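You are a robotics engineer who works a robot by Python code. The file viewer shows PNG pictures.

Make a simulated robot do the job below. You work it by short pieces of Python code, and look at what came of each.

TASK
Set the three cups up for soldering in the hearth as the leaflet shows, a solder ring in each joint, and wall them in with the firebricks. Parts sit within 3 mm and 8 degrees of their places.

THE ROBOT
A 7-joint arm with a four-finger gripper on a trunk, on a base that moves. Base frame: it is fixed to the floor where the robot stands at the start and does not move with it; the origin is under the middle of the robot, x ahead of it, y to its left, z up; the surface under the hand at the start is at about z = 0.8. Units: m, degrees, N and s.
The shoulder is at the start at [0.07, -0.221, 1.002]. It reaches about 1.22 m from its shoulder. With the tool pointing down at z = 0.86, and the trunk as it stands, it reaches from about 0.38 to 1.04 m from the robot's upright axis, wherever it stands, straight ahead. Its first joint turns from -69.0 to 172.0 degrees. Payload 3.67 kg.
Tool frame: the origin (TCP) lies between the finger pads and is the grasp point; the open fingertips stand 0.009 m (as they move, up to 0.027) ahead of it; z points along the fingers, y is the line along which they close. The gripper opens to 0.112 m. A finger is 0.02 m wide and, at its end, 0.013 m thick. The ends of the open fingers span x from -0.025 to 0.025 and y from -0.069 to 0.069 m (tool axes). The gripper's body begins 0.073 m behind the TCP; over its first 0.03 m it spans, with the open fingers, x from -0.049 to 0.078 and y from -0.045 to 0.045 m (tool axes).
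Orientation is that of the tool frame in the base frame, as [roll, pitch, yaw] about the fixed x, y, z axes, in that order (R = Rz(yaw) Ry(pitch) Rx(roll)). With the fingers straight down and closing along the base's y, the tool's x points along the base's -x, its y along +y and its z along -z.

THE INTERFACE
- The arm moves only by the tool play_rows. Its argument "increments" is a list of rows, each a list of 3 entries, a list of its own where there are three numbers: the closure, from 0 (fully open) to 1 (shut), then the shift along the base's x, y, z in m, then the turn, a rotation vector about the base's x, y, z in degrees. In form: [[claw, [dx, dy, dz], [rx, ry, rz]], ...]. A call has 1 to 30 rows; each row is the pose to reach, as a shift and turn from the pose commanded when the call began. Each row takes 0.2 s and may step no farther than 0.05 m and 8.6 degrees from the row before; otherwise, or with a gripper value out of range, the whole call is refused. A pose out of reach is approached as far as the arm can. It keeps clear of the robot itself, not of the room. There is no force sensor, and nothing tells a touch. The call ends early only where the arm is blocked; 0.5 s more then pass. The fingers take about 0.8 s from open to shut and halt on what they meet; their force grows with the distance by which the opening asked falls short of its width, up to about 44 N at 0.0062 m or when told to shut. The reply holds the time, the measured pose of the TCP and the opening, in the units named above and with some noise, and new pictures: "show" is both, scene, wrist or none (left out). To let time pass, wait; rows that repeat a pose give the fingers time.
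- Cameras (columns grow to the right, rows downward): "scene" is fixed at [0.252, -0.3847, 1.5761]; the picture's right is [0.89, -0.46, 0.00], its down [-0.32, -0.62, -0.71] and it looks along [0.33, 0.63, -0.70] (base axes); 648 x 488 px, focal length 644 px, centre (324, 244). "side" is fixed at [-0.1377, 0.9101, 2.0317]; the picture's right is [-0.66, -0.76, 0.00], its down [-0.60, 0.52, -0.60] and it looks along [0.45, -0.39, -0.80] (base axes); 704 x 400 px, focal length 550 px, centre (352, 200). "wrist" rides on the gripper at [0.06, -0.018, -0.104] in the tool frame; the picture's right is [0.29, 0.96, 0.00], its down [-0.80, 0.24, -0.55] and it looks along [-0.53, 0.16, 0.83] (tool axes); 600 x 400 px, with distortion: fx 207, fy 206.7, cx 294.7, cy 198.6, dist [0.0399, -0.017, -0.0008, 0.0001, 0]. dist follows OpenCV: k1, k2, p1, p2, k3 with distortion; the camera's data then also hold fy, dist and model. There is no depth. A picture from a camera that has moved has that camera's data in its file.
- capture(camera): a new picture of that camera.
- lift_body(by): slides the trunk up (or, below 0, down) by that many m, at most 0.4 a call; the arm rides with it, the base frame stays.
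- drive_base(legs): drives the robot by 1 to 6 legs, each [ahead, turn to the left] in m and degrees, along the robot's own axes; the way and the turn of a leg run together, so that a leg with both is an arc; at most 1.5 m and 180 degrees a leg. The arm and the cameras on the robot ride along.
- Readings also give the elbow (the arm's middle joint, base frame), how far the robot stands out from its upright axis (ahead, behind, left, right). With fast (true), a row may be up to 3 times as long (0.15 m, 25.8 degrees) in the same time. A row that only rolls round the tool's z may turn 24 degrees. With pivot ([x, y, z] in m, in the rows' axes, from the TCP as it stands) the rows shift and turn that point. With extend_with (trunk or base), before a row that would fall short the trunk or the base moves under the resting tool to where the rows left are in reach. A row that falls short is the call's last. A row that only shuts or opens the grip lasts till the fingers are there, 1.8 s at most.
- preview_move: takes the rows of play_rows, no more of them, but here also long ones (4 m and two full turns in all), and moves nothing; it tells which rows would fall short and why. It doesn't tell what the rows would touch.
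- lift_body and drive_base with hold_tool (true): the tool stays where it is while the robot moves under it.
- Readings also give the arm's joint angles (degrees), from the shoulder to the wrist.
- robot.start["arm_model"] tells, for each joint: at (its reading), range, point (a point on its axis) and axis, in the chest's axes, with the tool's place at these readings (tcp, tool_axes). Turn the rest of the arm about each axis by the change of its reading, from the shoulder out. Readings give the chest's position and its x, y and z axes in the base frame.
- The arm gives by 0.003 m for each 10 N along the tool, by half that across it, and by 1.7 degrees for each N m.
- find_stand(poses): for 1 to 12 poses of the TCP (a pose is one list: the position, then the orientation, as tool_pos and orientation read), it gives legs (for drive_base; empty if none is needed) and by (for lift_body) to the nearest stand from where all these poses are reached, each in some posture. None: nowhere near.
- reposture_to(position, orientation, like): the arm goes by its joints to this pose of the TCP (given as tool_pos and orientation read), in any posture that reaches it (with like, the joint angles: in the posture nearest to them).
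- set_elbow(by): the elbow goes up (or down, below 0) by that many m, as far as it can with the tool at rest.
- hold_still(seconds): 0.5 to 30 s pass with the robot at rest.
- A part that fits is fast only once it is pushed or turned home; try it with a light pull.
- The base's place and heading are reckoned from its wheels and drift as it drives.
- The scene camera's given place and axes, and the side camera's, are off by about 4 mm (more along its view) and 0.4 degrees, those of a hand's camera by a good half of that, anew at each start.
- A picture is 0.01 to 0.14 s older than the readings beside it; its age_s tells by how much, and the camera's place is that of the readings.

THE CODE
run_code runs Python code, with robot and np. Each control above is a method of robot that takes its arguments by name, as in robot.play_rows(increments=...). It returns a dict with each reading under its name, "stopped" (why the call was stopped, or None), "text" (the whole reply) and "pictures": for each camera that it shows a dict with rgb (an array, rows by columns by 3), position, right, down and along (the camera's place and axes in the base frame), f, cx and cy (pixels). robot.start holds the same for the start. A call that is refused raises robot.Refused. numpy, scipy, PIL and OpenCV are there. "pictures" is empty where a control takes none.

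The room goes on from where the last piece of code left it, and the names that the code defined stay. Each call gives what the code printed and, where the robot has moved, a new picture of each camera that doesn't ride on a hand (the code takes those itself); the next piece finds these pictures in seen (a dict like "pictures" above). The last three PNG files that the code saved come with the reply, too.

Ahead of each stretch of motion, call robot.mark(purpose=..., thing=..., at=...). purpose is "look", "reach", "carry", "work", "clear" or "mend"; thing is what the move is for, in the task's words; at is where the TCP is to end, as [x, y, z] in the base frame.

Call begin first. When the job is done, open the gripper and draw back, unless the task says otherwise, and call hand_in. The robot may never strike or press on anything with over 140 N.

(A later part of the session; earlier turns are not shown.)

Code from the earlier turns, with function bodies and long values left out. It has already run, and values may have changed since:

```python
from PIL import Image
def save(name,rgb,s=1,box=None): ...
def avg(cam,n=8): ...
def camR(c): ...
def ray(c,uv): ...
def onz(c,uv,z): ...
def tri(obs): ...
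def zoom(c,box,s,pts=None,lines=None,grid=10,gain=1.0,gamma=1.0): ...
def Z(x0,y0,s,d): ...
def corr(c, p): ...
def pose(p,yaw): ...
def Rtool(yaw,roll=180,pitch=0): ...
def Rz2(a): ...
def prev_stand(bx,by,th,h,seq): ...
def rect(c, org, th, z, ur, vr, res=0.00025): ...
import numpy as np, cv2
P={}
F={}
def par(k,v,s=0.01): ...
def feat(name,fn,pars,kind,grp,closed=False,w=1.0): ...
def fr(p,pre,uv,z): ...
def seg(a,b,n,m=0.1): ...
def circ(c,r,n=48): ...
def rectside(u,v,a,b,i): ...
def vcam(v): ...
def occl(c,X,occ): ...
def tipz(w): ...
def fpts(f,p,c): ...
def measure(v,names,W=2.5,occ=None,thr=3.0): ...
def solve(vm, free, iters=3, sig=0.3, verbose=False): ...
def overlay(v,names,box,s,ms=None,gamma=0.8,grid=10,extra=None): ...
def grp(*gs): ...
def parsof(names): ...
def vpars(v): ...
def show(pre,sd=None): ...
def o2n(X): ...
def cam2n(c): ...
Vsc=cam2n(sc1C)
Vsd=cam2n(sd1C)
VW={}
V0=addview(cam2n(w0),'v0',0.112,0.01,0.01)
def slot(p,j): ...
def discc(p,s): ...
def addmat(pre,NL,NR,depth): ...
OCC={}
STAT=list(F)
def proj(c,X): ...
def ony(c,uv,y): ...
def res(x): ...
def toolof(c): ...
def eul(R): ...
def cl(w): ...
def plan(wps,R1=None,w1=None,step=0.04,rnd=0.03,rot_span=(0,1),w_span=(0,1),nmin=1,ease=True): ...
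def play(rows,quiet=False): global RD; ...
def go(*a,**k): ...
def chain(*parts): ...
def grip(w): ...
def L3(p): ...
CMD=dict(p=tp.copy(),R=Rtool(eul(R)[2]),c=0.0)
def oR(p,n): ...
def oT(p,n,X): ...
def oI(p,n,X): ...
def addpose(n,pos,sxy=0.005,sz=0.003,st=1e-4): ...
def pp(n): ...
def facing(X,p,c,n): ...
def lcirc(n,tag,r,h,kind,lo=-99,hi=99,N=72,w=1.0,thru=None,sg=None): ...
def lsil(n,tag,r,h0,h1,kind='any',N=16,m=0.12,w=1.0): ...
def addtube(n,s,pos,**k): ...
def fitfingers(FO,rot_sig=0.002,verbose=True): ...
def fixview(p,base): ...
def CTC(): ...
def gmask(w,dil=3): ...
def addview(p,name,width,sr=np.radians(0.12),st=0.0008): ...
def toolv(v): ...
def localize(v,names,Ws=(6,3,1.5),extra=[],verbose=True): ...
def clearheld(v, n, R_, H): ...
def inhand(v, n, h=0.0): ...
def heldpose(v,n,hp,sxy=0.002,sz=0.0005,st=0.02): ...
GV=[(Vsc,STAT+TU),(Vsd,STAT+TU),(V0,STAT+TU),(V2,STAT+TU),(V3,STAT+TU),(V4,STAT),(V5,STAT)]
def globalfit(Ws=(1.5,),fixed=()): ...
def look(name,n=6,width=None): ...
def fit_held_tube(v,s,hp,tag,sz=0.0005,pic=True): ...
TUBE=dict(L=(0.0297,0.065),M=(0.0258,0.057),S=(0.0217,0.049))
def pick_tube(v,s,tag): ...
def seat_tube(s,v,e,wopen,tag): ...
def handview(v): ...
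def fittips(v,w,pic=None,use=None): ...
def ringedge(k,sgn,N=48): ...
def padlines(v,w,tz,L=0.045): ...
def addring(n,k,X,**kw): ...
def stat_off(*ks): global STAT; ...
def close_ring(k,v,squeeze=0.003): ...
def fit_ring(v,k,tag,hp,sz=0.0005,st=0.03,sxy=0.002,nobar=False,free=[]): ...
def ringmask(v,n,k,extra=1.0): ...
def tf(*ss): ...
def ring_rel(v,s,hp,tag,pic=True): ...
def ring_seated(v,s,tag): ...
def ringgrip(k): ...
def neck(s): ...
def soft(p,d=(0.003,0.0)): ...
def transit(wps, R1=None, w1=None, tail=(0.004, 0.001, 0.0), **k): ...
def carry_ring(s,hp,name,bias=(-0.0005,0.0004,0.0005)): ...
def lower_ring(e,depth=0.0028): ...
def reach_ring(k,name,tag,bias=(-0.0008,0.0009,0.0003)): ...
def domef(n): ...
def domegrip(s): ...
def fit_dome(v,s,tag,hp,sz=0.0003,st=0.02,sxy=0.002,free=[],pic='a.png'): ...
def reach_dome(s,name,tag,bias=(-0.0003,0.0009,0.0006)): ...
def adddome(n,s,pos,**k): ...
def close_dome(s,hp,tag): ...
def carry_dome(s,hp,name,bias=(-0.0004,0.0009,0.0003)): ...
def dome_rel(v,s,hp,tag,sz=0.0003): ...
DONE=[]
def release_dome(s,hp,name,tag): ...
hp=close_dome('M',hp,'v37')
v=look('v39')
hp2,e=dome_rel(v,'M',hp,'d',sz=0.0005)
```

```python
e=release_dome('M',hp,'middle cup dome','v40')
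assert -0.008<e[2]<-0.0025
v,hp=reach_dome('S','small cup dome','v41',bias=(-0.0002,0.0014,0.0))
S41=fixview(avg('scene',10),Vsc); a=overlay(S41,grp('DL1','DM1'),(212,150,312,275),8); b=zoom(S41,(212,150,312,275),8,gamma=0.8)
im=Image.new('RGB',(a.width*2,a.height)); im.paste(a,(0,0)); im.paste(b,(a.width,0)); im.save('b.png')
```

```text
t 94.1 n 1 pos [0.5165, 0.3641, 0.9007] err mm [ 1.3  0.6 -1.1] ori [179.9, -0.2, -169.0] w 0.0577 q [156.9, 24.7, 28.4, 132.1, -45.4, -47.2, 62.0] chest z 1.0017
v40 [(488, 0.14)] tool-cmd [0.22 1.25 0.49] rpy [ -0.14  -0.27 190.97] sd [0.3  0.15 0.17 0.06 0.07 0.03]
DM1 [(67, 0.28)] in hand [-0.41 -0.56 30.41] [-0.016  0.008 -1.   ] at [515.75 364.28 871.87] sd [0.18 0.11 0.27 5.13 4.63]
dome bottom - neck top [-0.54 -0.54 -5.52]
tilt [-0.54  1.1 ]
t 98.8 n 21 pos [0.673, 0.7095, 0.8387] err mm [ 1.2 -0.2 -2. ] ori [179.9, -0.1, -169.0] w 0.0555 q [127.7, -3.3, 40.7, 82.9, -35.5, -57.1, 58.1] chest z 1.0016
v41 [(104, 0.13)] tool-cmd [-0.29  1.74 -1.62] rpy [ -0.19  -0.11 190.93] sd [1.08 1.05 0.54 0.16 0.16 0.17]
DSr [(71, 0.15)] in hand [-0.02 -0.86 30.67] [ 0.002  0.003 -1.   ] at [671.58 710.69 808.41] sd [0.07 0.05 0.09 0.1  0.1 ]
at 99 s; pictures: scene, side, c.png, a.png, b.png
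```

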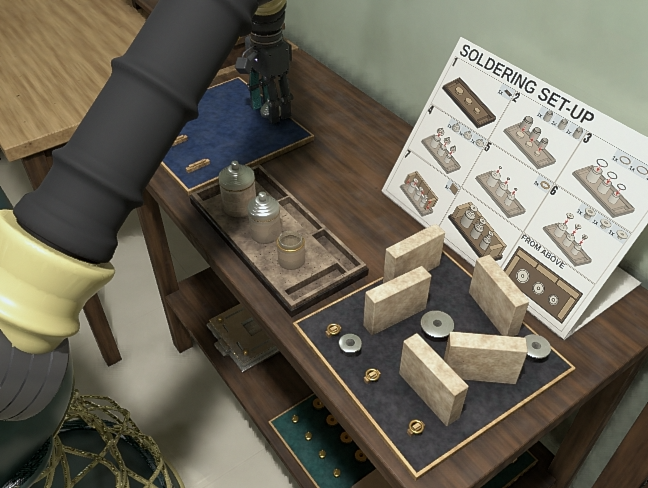

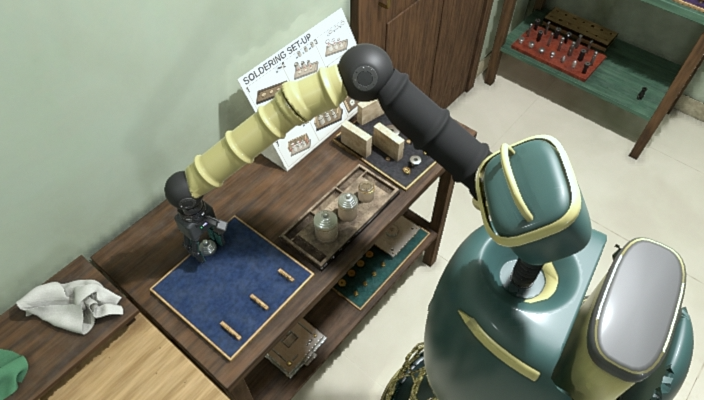

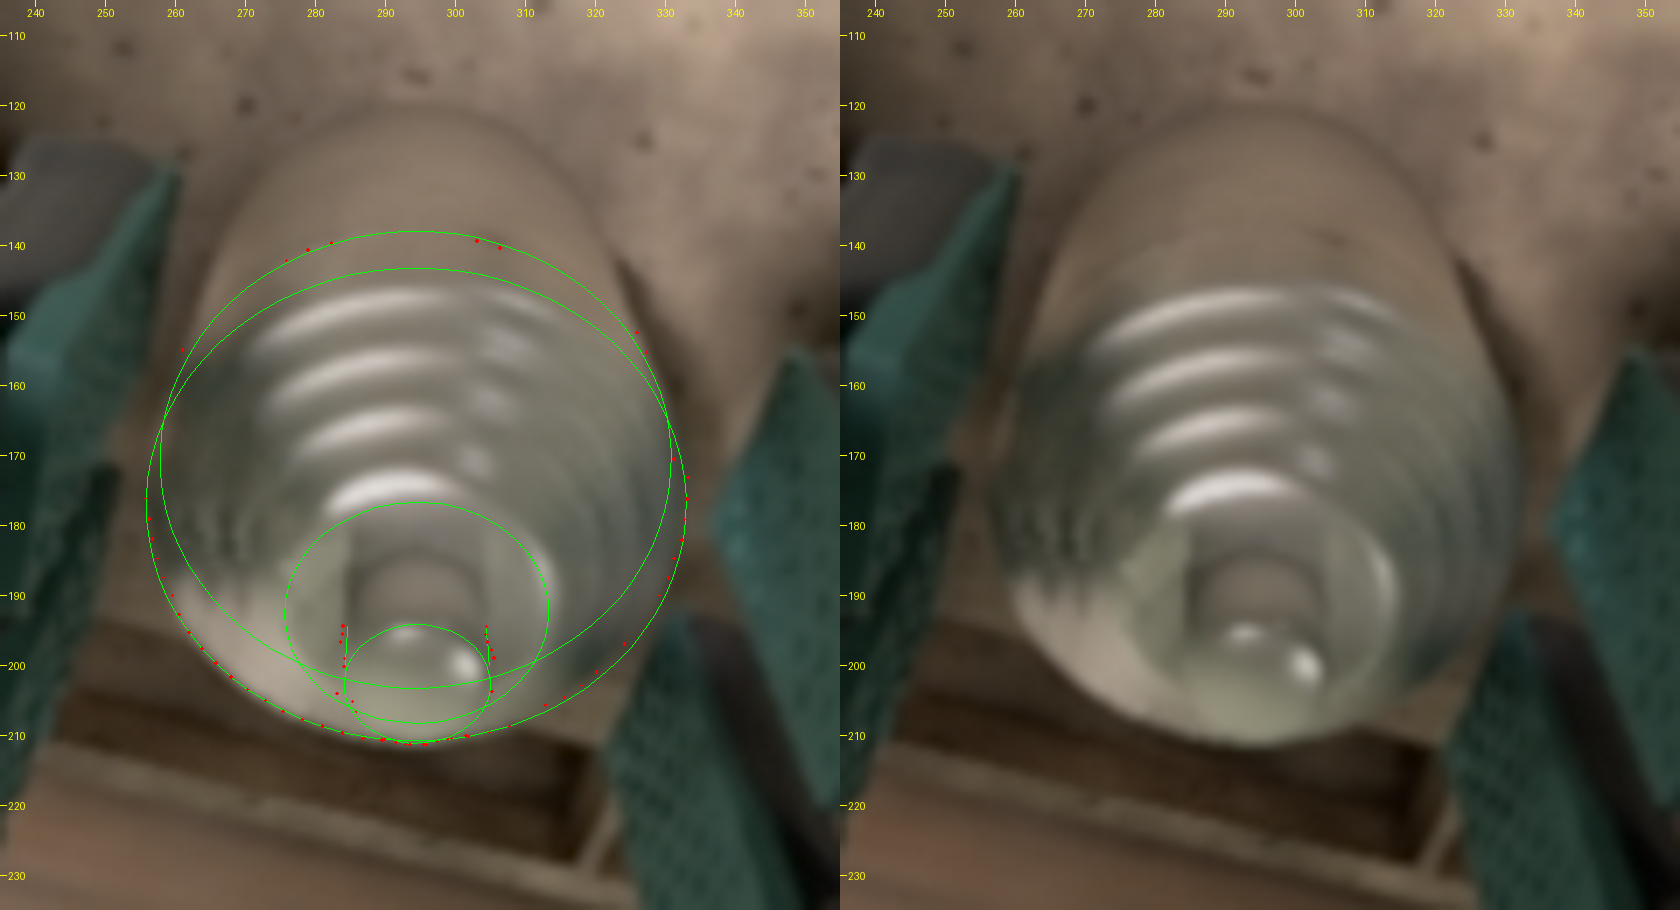

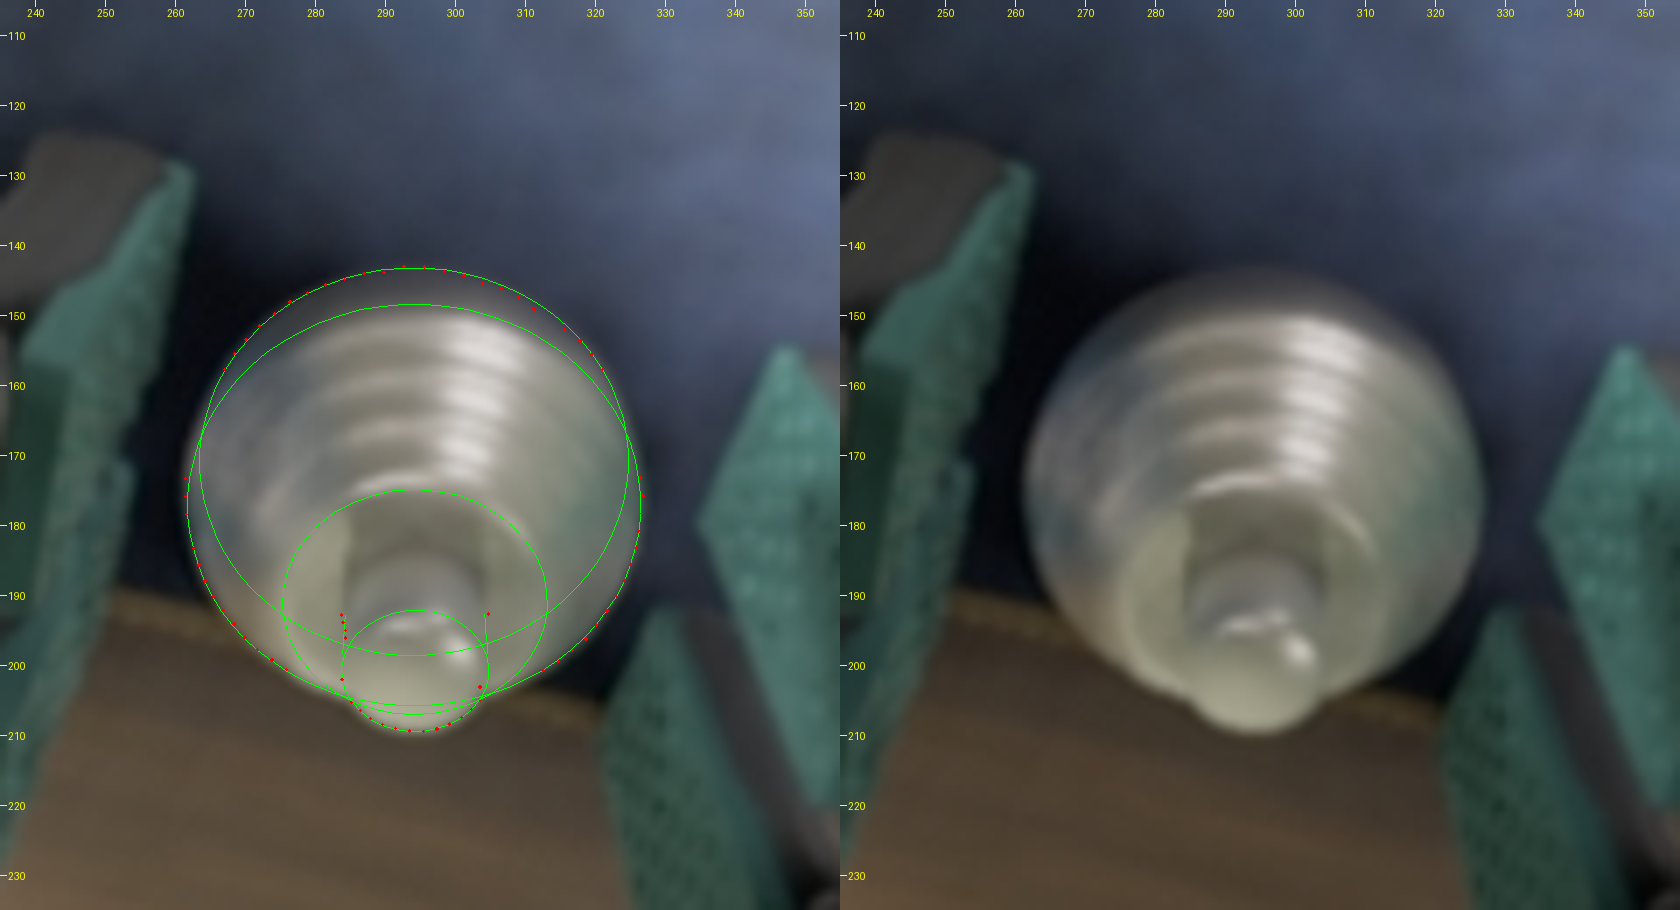

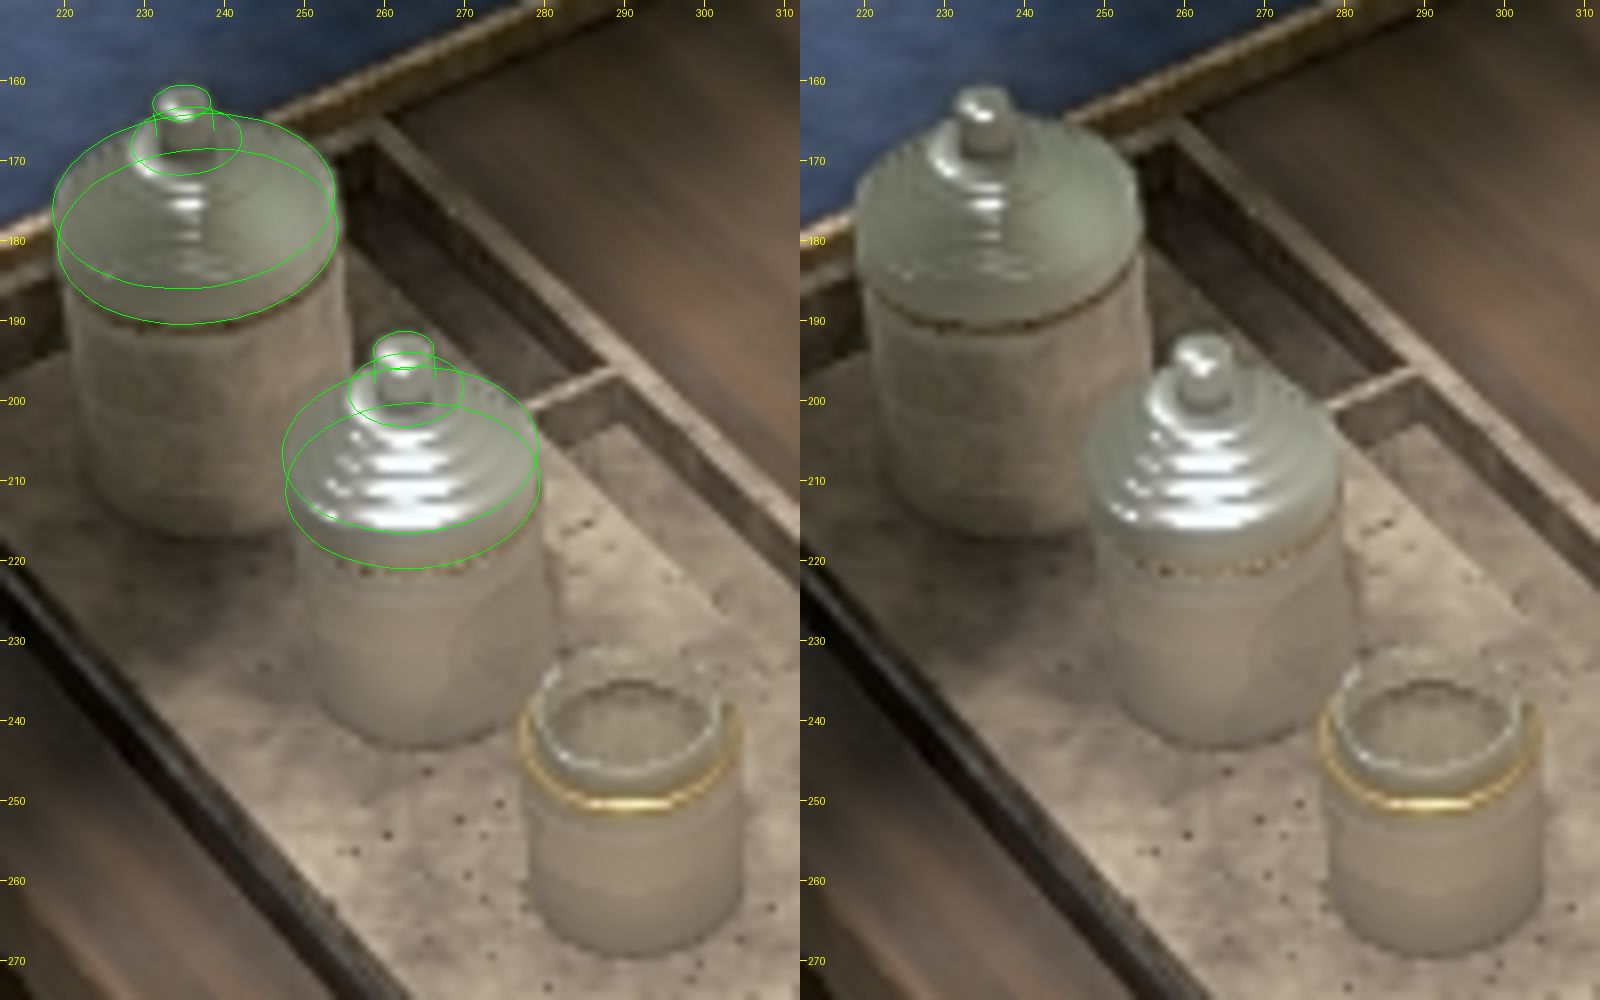

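```python
hp=close_dome('S',hp,'v42')
assert abs(RD['gripper_width']-0.042)<0.002
carry_dome('S',hp,'small cup dome',bias=(-0.0003,0.0011,0.0005))
v=look('v43'); hp2,e=dome_rel(v,'S',hp,'h'); save('b.png',v['rgb'],2)
```

```text
correction [ 0.1089 -0.4499  1.6214]
t 99.7 n 2 pos [0.6715, 0.7099, 0.841] err mm [-0.4  0.6 -1.3] ori [179.9, -0.2, -169.1] w 0.0425 q [127.8, -3.3, 40.8, 82.8, -35.3, -57.3, 58.1] chest z 1.0016
v42 [(37, 0.05)] tool-cmd [-0.93  0.94 -0.36] rpy [ -0.15  -0.11 190.89] sd [1.09 1.55 0.52 0.58 0.22 0.66]
DSg [(69, 0.16)] in hand [-0.66 -0.43 33.22] [-0.002  0.005 -1.   ] at [671.6  709.98 808.74] sd [0.09 0.07 0.15 4.35 4.7 ]
t 105.0 n 24 pos [0.5292, 0.2878, 0.9053] err mm [ 0.1  0.6 -0.4] ori [179.9, -0.2, -169.0] w 0.0425 q [161.2, 33.7, 21.9, 134.2, -50.6, -51.5, 58.2] chest z 1.0018
v43 [(419, 0.14)] tool-cmd [0.08 0.65 0.75] rpy [ -0.22  -0.17 190.93] sd [0.35 0.17 0.18 0.06 0.09 0.04]
DSh [(64, 0.26)] in hand [-0.33 -0.57 32.72] [-0.005  0.003 -1.   ] at [529.48 287.45 873.73] sd [0.1  0.08 0.2  5.01 4.98]
dome bottom - neck top [-0.04 -0.55  4.75]
at 105 s; pictures: scene, side, a.png, b.png
```

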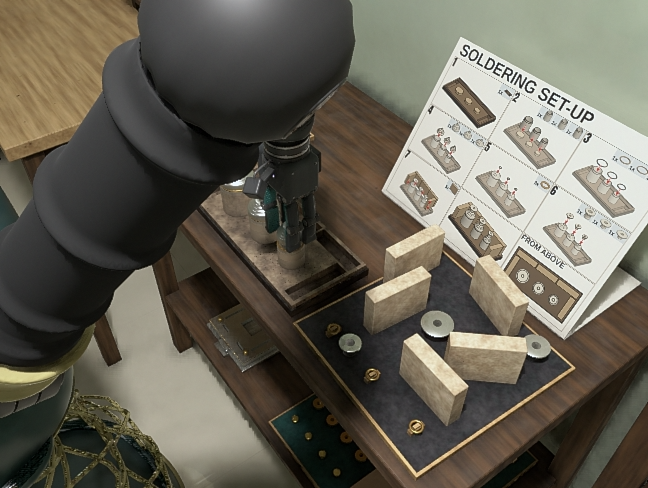

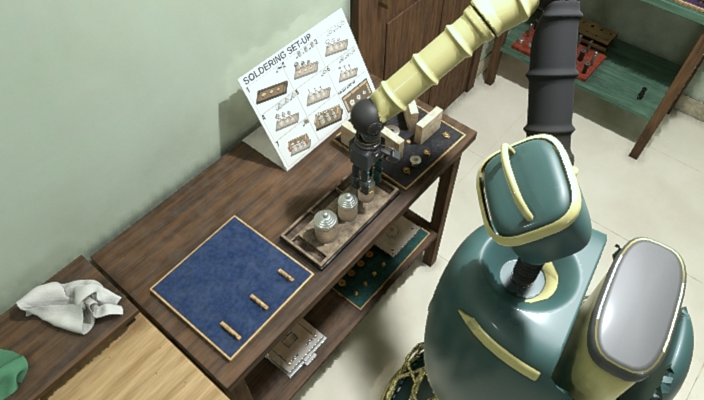

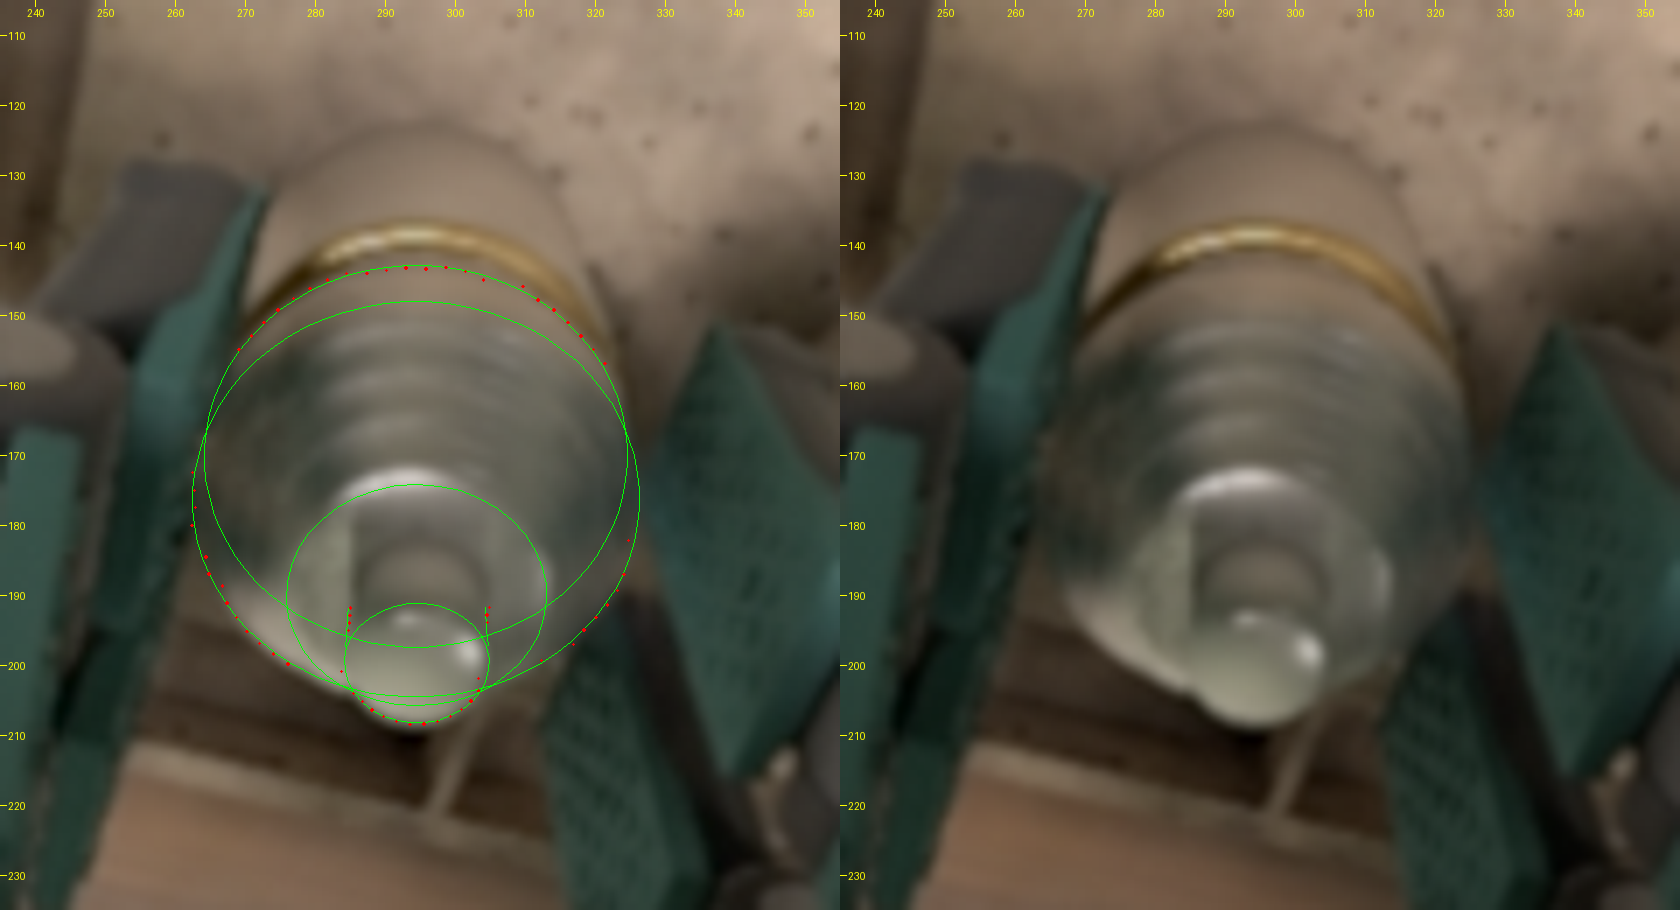

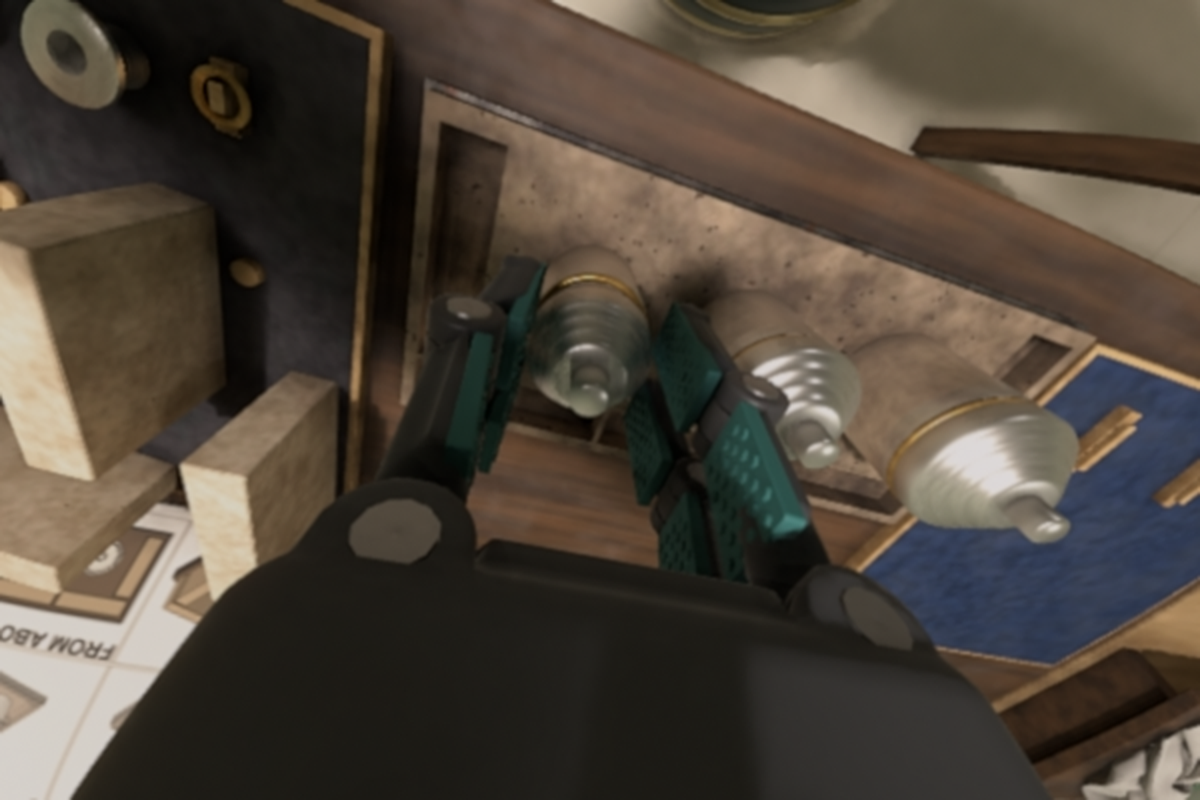

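```python
lower_ring(np.array([0.0001,-0.0007,0.0046]),depth=0.0046)
v=look('v44'); hp2,e=dome_rel(v,'S',hp2,'d',sz=0.0005)
assert -0.007<e[2]<-0.003 and np.hypot(e[0],e[1])<0.0018
e=release_dome('S',hp2,'small cup dome','v45')
v=VW['v45']; zoom(v,(0,0,150,110),10,gamma=0.6).save('b.png'); zoom(VW['v43'],(0,0,150,110),10,gamma=0.6).save('a.png')
```

```text
t 105.8 n 3 pos [0.5282, 0.2883, 0.8954] err mm [-0.8  0.4 -0.8] ori [179.9, -0.2, -169.0] w 0.0425 q [160.4, 33.4, 21.7, 134.5, -51.5, -50.5, 58.9] chest z 1.0014
v44 [(403, 0.14)] tool-cmd [-0.05  0.68  1.23] rpy [ -0.19  -0.19 190.94] sd [0.34 0.17 0.19 0.06 0.08 0.04]
DSd [(64, 0.22)] in hand [-0.94 -0.4  33.2 ] [-0.002  0.001 -1.   ] at [529.81 288.44 864.24] sd [0.11 0.09 0.24 5.04 4.98]
dome bottom - neck top [ 0.29  0.44 -4.75]
t 106.4 n 1 pos [0.5286, 0.289, 0.896] err mm [-0.4  1.1 -0.2] ori [179.8, -0.2, -169.0] w 0.0496 q [160.3, 33.4, 21.8, 134.4, -51.5, -50.4, 58.9] chest z 1.0014
v45 [(395, 0.14)] tool-cmd [0.47 1.52 0.15] rpy [ -0.2   -0.23 190.92] sd [0.34 0.17 0.2  0.06 0.08 0.04]
DS1 [(69, 0.15)] in hand [-0.67 -0.66 33.42] [-0.002  0.003 -1.   ] at [530.09 288.99 862.94] sd [0.12 0.08 0.26 5.12 4.98]
dome bottom - neck top [ 0.57  0.99 -6.05]
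tilt [-0.02  0.34]
at 106 s; pictures: scene, side, c.png, b.png, a.png
```

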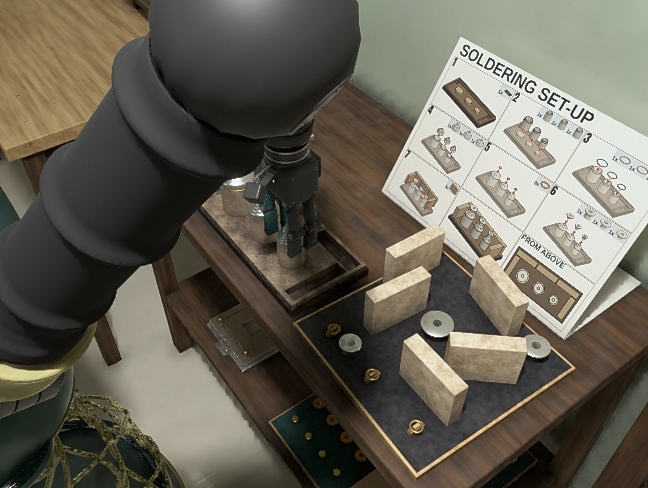

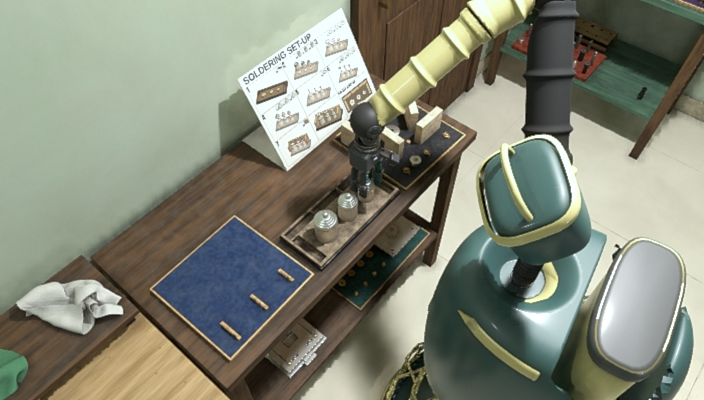

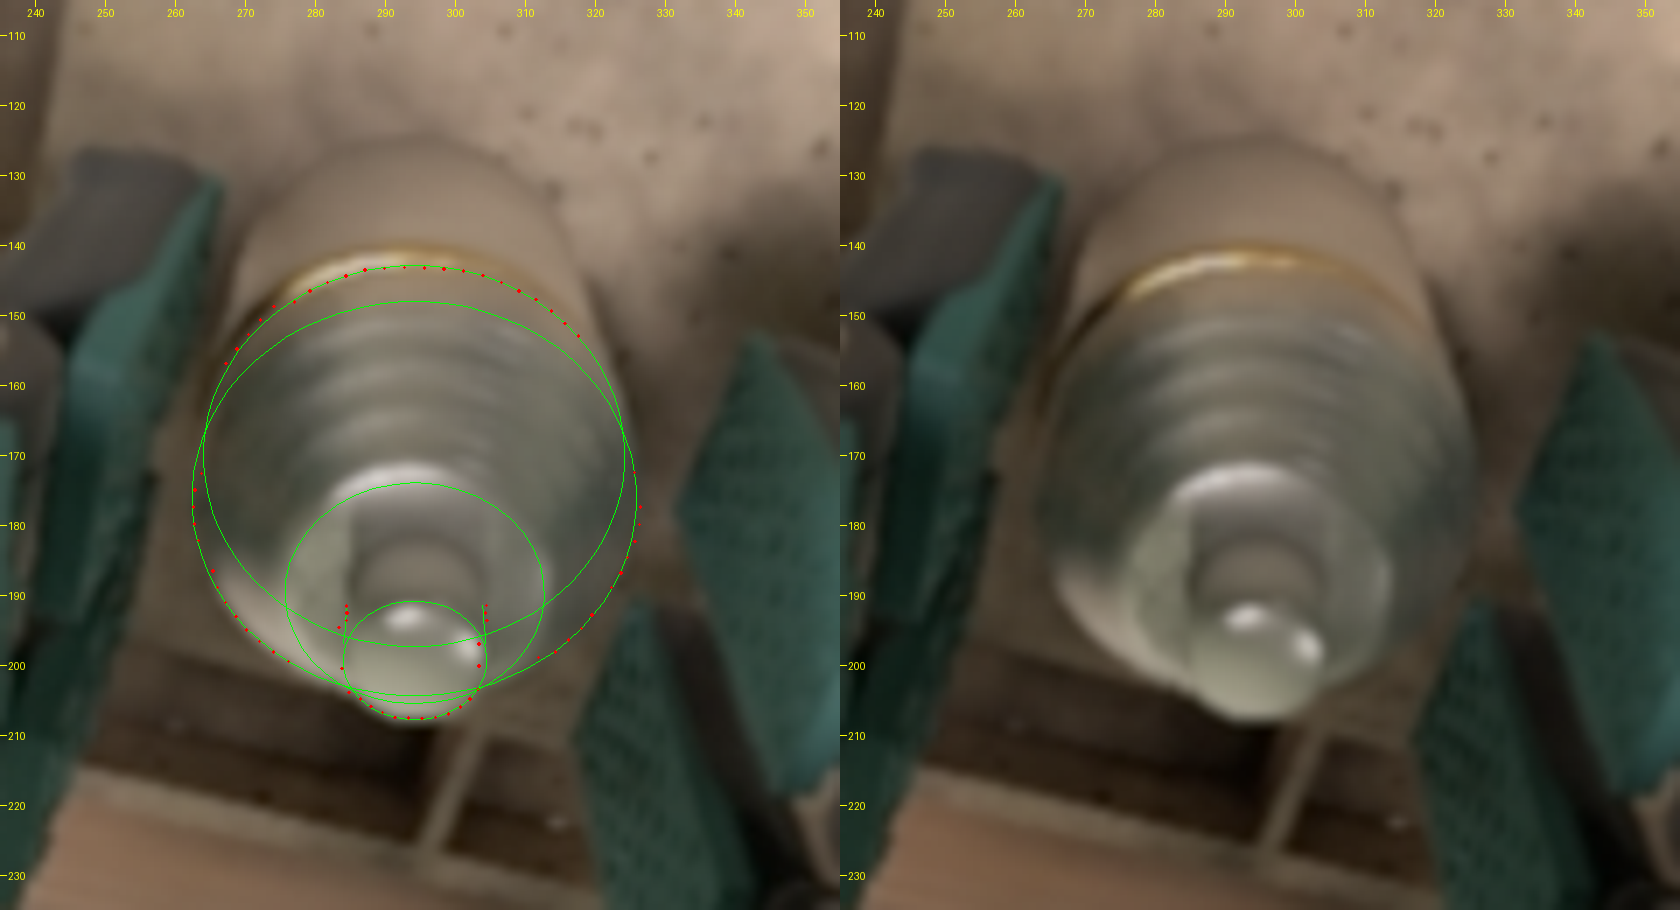

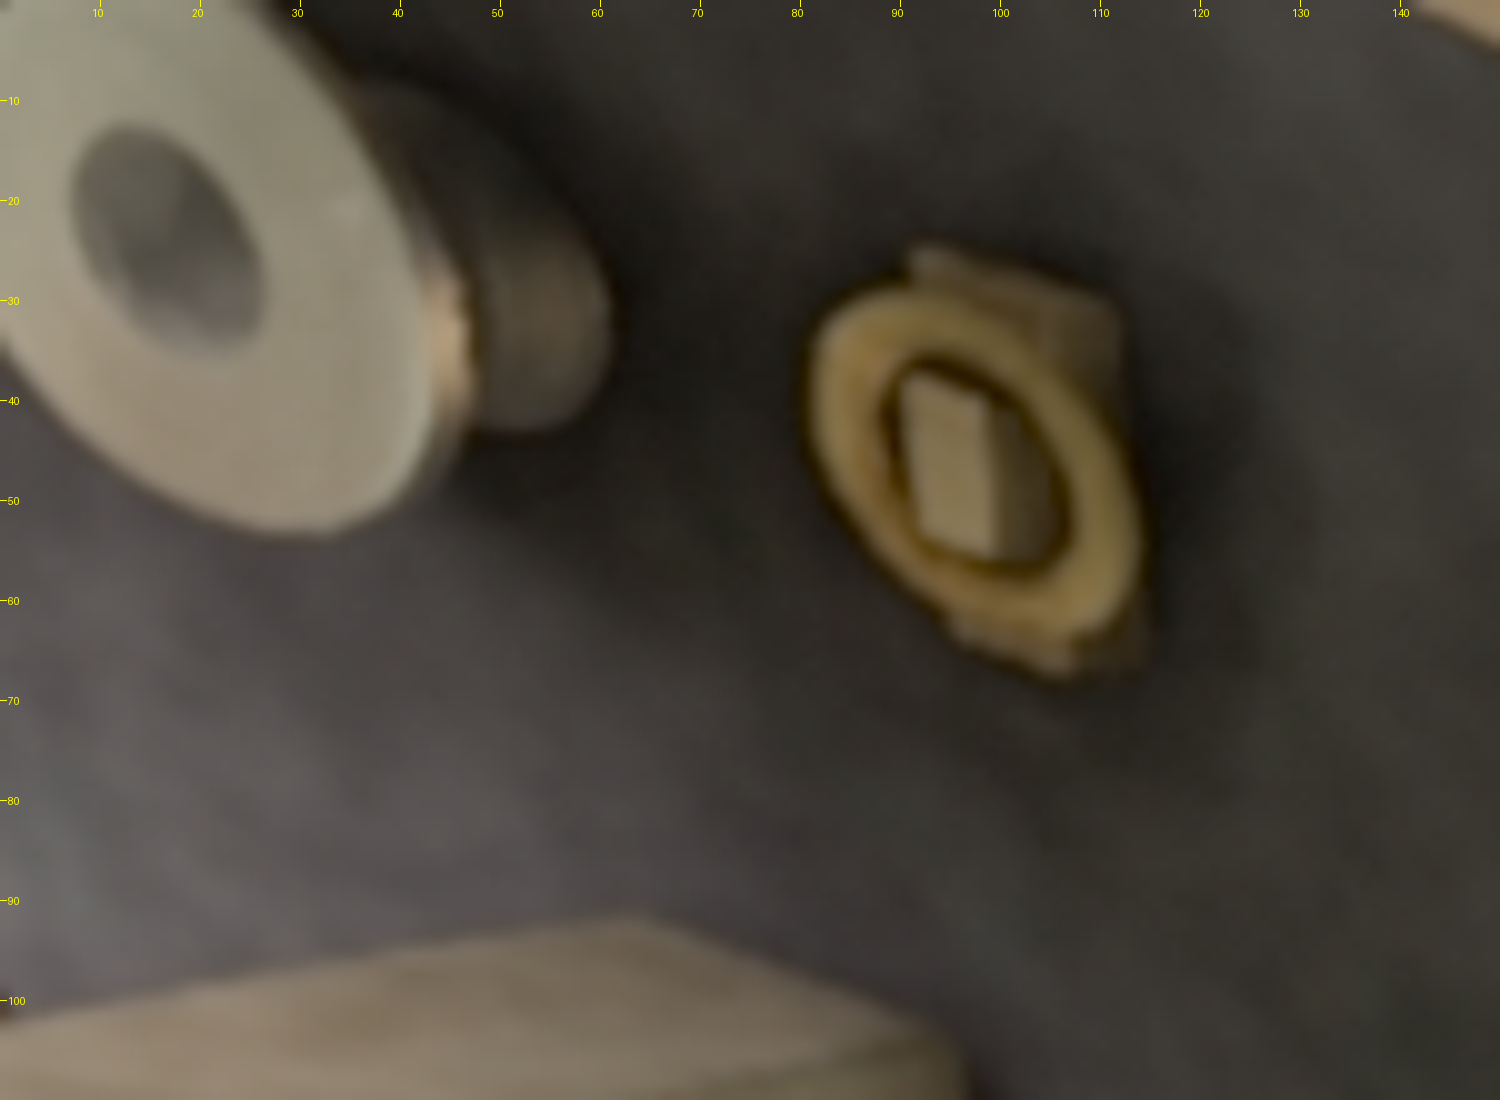

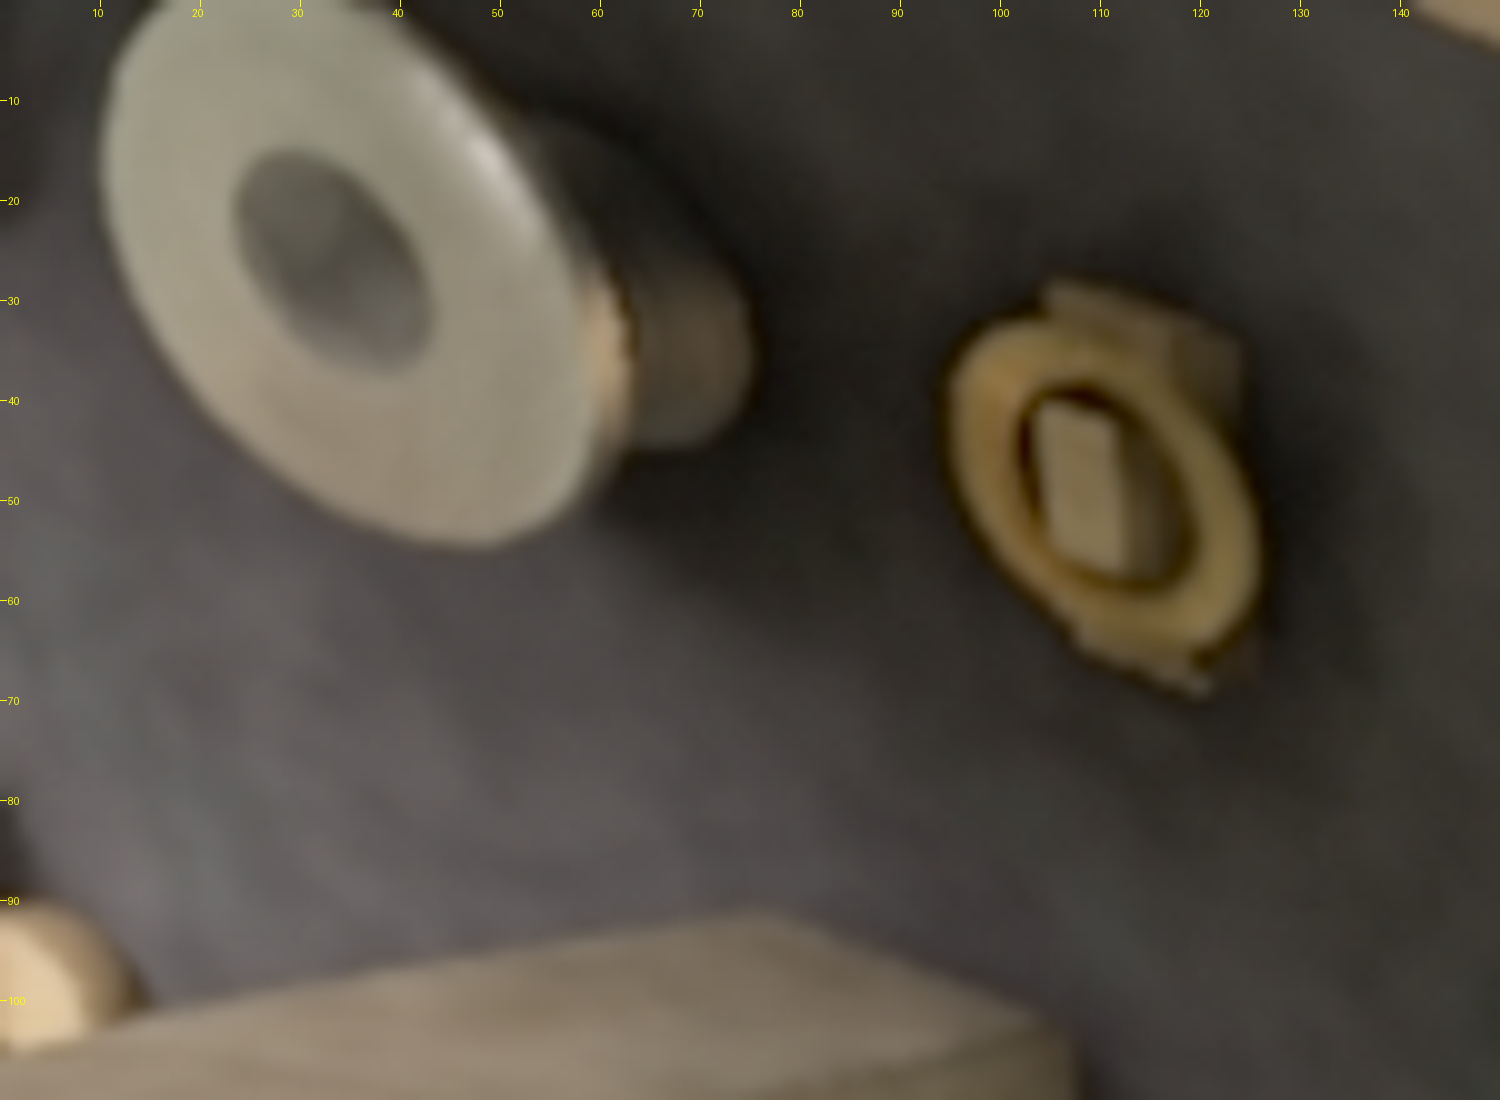

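```python
def addfoot(n,s,pos,**k):
    addpose(n,pos,**k); S='sF'+s+'_'
    lcirc(n,'far',S+'R','sF_H','any',hi=-0.02)
    lcirc(n,'near',S+'R','sF_Hd','any',lo=0.02,w=0.5)
    lcirc(n,'hole','sF_rh','sF_H','any',N=36)
    lcirc(n,'bot','sF_rs',0.0,'any',lo=0.1,N=36,thru=(S+'R','sF_Hd',-1),w=0.7)
    return grp(n)
par('sF_H',0.0225,0.003); par('sF_Hd',0.0195,0.003); par('sF_rh',0.0068,0.002); par('sF_rs',0.0097,0.002)
Sc=vcam(Vsc)[0]
for s,R_,uv in (('L',.025,(285+761/5,215+541/5)),('M',.021,(285+1256/5,215+652/5)),('S',.017,(285+326/5,215+636/5))):
    X=onz(Sc,[uv],0.831)[0]; par('sF'+s+'_R',R_,0.002); addfoot('f'+s,s,[X[0],X[1],P['mb_z']],sz=0.0001)
par('wire2',0.0017,0.0004); par('rs_rr',0.0086,0.001)
def addsring(n,X,**kw):
    addpose(n,X,**kw)
    for sgn in (1,-1):
        def fn(p,c,sgn=sgn):
            X=oT(p,n,circ([0,0,0],p['rs_rr'],36)); T=np.roll(X,-1,0)-np.roll(X,1,0); q=np.cross(T,c-X); q/=np.linalg.norm(q,axis=1,keepdims=True)
            return X+sgn*q*p['wire2']
        feat(n+('.o' if sgn>0 else '.i'),fn,pp(n)+['rs_rr','wire2'],-1 if sgn>0 else 1,n,True,1.0 if sgn>0 else 0.6)
    return grp(n)
SR=[]
for k in ('r1','r2','r3'):
    fs=addsring(k+'e',[P[k+'_x'],P[k+'_y'],0.8184],sz=0.001); SR+=fs
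    for f in fs: F[f]['vis']=F[k]['vis']
FT=grp('fL','fM','fS')
near=[VW[k] for k in ('v28','v29','v30','v43','v44','v45','v38','v23')]
for v in near+[Vsc,Vsd,V0]:
    for s in 'LMS': v['occ']['f'+s]=('cyl',P['f'+s+'_x'],P['f'+s+'_y'],P['sF'+s+'_R']+0.002,0.826,0.832)
    v['occ']['r1e']=('cyl',0,0,0.001,0,0.001)
stat_off('r1','r2','r3')
GV[0]=(Vsc,GV[0][1]+FT); GV[2]=(V0,GV[2][1]+FT)
GV+=[(VW[k],STAT+FT+SR) for k in ('v28','v43','v45','v38')]+[(VW['v33'],STAT),(VW['v21'],STAT)]
for W in (3,2):
    vm=[(v,measure(v,FT+SR,W)) for v in near]+[(v,measure(v,FT,W)) for v in (Vsc,V0)]; sd,st_=solve(vm,[k for k in parsof(FT+SR) if k[:2] not in ('r2','r3')])
old={s:neck(s) for s in 'LMS'}
sd=globalfit((1.5,1.2),fixed=[k for k in P if k.startswith(('TL1_x','TL1_y','TM1_x','TM1_y','TS1_x','TS1_y'))][:0])
show('f',sd); show('sF',sd); show('r',sd); show('wire2',sd); show('B',sd); show('md',sd); show('h',sd); print(CTC()['position'])
v=VW['v43']; overlay(v,FT+SR,(0,0,150,110),10,measure(v,FT+SR,1.2),gamma=0.6).save('a.png')
overlay(Vsc,FT+['r1','r2','r3'],(320,300,560,440),6,measure(Vsc,FT,1.2)).save('b.png')
d=np.array([P['fS_x']-P['r1e_x'],P['fS_y']-P['r1e_y']]); print(d,np.linalg.norm(d),np.degrees(np.arctan2(d[1],d[0])))
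```

```text
[(1829, 0.08), (1558, 0.16), (1410, 0.18), (991, 0.17), (308, 0.1), (102, 0.07), (199, 0.11), (585, 0.1), (172, 0.11), (183, 0.09), (145, 0.08), (308, 0.14), (295, 0.11), (313, 0.13), (664, 0.13), (547, 0.08), (412, 0.1), (456, 0.1), (418, 0.1), (361, 0.08), (291, 0.09), (154, 0.06)]
fL_x=662.82(0.54)  fL_y=68.87(0.53)  fL_z=808.41(0.10)  fL_ax=-0.00(0.10)  fL_ay=0.00(0.10)  fM_x=765.43(0.69)  fM_y=-26.35(0.66)  fM_z=808.42(0.10)  fM_ax=-0.00(0.10)  fM_ay=0.00(0.10)  fS_x=532.99(0.46)  fS_y=94.65(0.45)  fS_z=808.42(0.10)  fS_ax=0.00(0.10)  fS_ay=0.00(0.10)
sF_H=21.49(0.18)  sF_Hd=18.16(0.20)  sF_rh=6.34(0.03)  sF_rs=9.74(0.14)  sFL_R=23.79(0.17)  sFM_R=19.60(0.28)  sFS_R=15.73(0.05)
r1_x=526.88(0.71)  r1_y=134.82(0.56)  r1_z=818.36(0.74)  r1_r=8.33(0.23)  r2_x=538.96(0.71)  r2_y=40.38(0.56)  r2_z=818.88(0.65)  r2_r=8.22(0.20)  r3_x=551.02(0.74)  r3_y=-53.68(0.62)  r3_z=818.65(0.55)  r3_r=8.18(0.18)  rs_rr=8.10(0.04)  r1e_x=527.35(0.44)  r1e_y=134.66(0.46)  r1e_z=817.83(0.33)  r1e_ax=0.00(0.10)  r1e_ay=0.00(0.10)  r2e_x=539.58  r2e_y=41.14  r2e_z=818.40  r2e_ax=0.00  r2e_ay=0.00  r3e_x=551.73  r3e_y=-52.84  r3e_z=818.40  r3e_ax=0.00  r3e_ay=0.00
wire2=1.54(0.03)
B_l=49.96(0.10)  B_w=11.86(0.03)  B_z=883.66(0.15)  B1_x=692.35(0.45)  B1_y=184.46(0.41)  B1_th=8.24(0.08)  B2_x=623.34(0.47)  B2_y=119.88(0.44)  B2_th=5.12(0.09)  B3_x=760.11(0.57)  B3_y=60.95(0.55)  B3_th=87.12(0.24)  B4_x=675.61(0.62)  B4_y=-19.44(0.58)  B4_th=-32.39(0.21)  B5_x=594.61(0.56)  B5_y=-16.70(0.57)  B5_th=97.74(0.18)
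md_x=643.14(0.52)  md_y=53.91(0.50)  md_th=7.24(0.06)  md_z=808.12(0.15)  md_a=140.53(0.17)  md_b=140.59(0.16)
he0=1.75(0.49)  he1=0.40(0.70)  he2=-3.98(0.91)  he3=-0.27(0.26)  he4=-3.62(0.24)  he5=-2.25(0.28)  h_x=533.67(0.29)  h_y=372.08(0.26)  h_th=9.61(0.06)  h_z=820.31(0.12)  h_a=72.41(0.07)  h_b=162.03(0.15)  h_ub=53.37(0.06)  h_pv=104.97(0.10)  h_sl=50.68(0.05)  h_sw=12.76(0.02)  h_us=-13.51(0.04)  h_vs=142.89(0.13)  h_du=-18.55(0.04)  h_dvL=79.60(0.13)  h_dvM=-5.11(0.06)  h_dvS=-82.10(0.09)  h_drL=25.82(0.07)  h_drM=21.81(0.04)  h_drS=17.75(0.03)  h_dh=8.80(0.10)
[ 0.0643 -0.0195 -0.1017]
[ 0.0056 -0.04  ] 0.04041398116816574 -81.96563744660531
at 106 s; pictures: a.png, b.png
```

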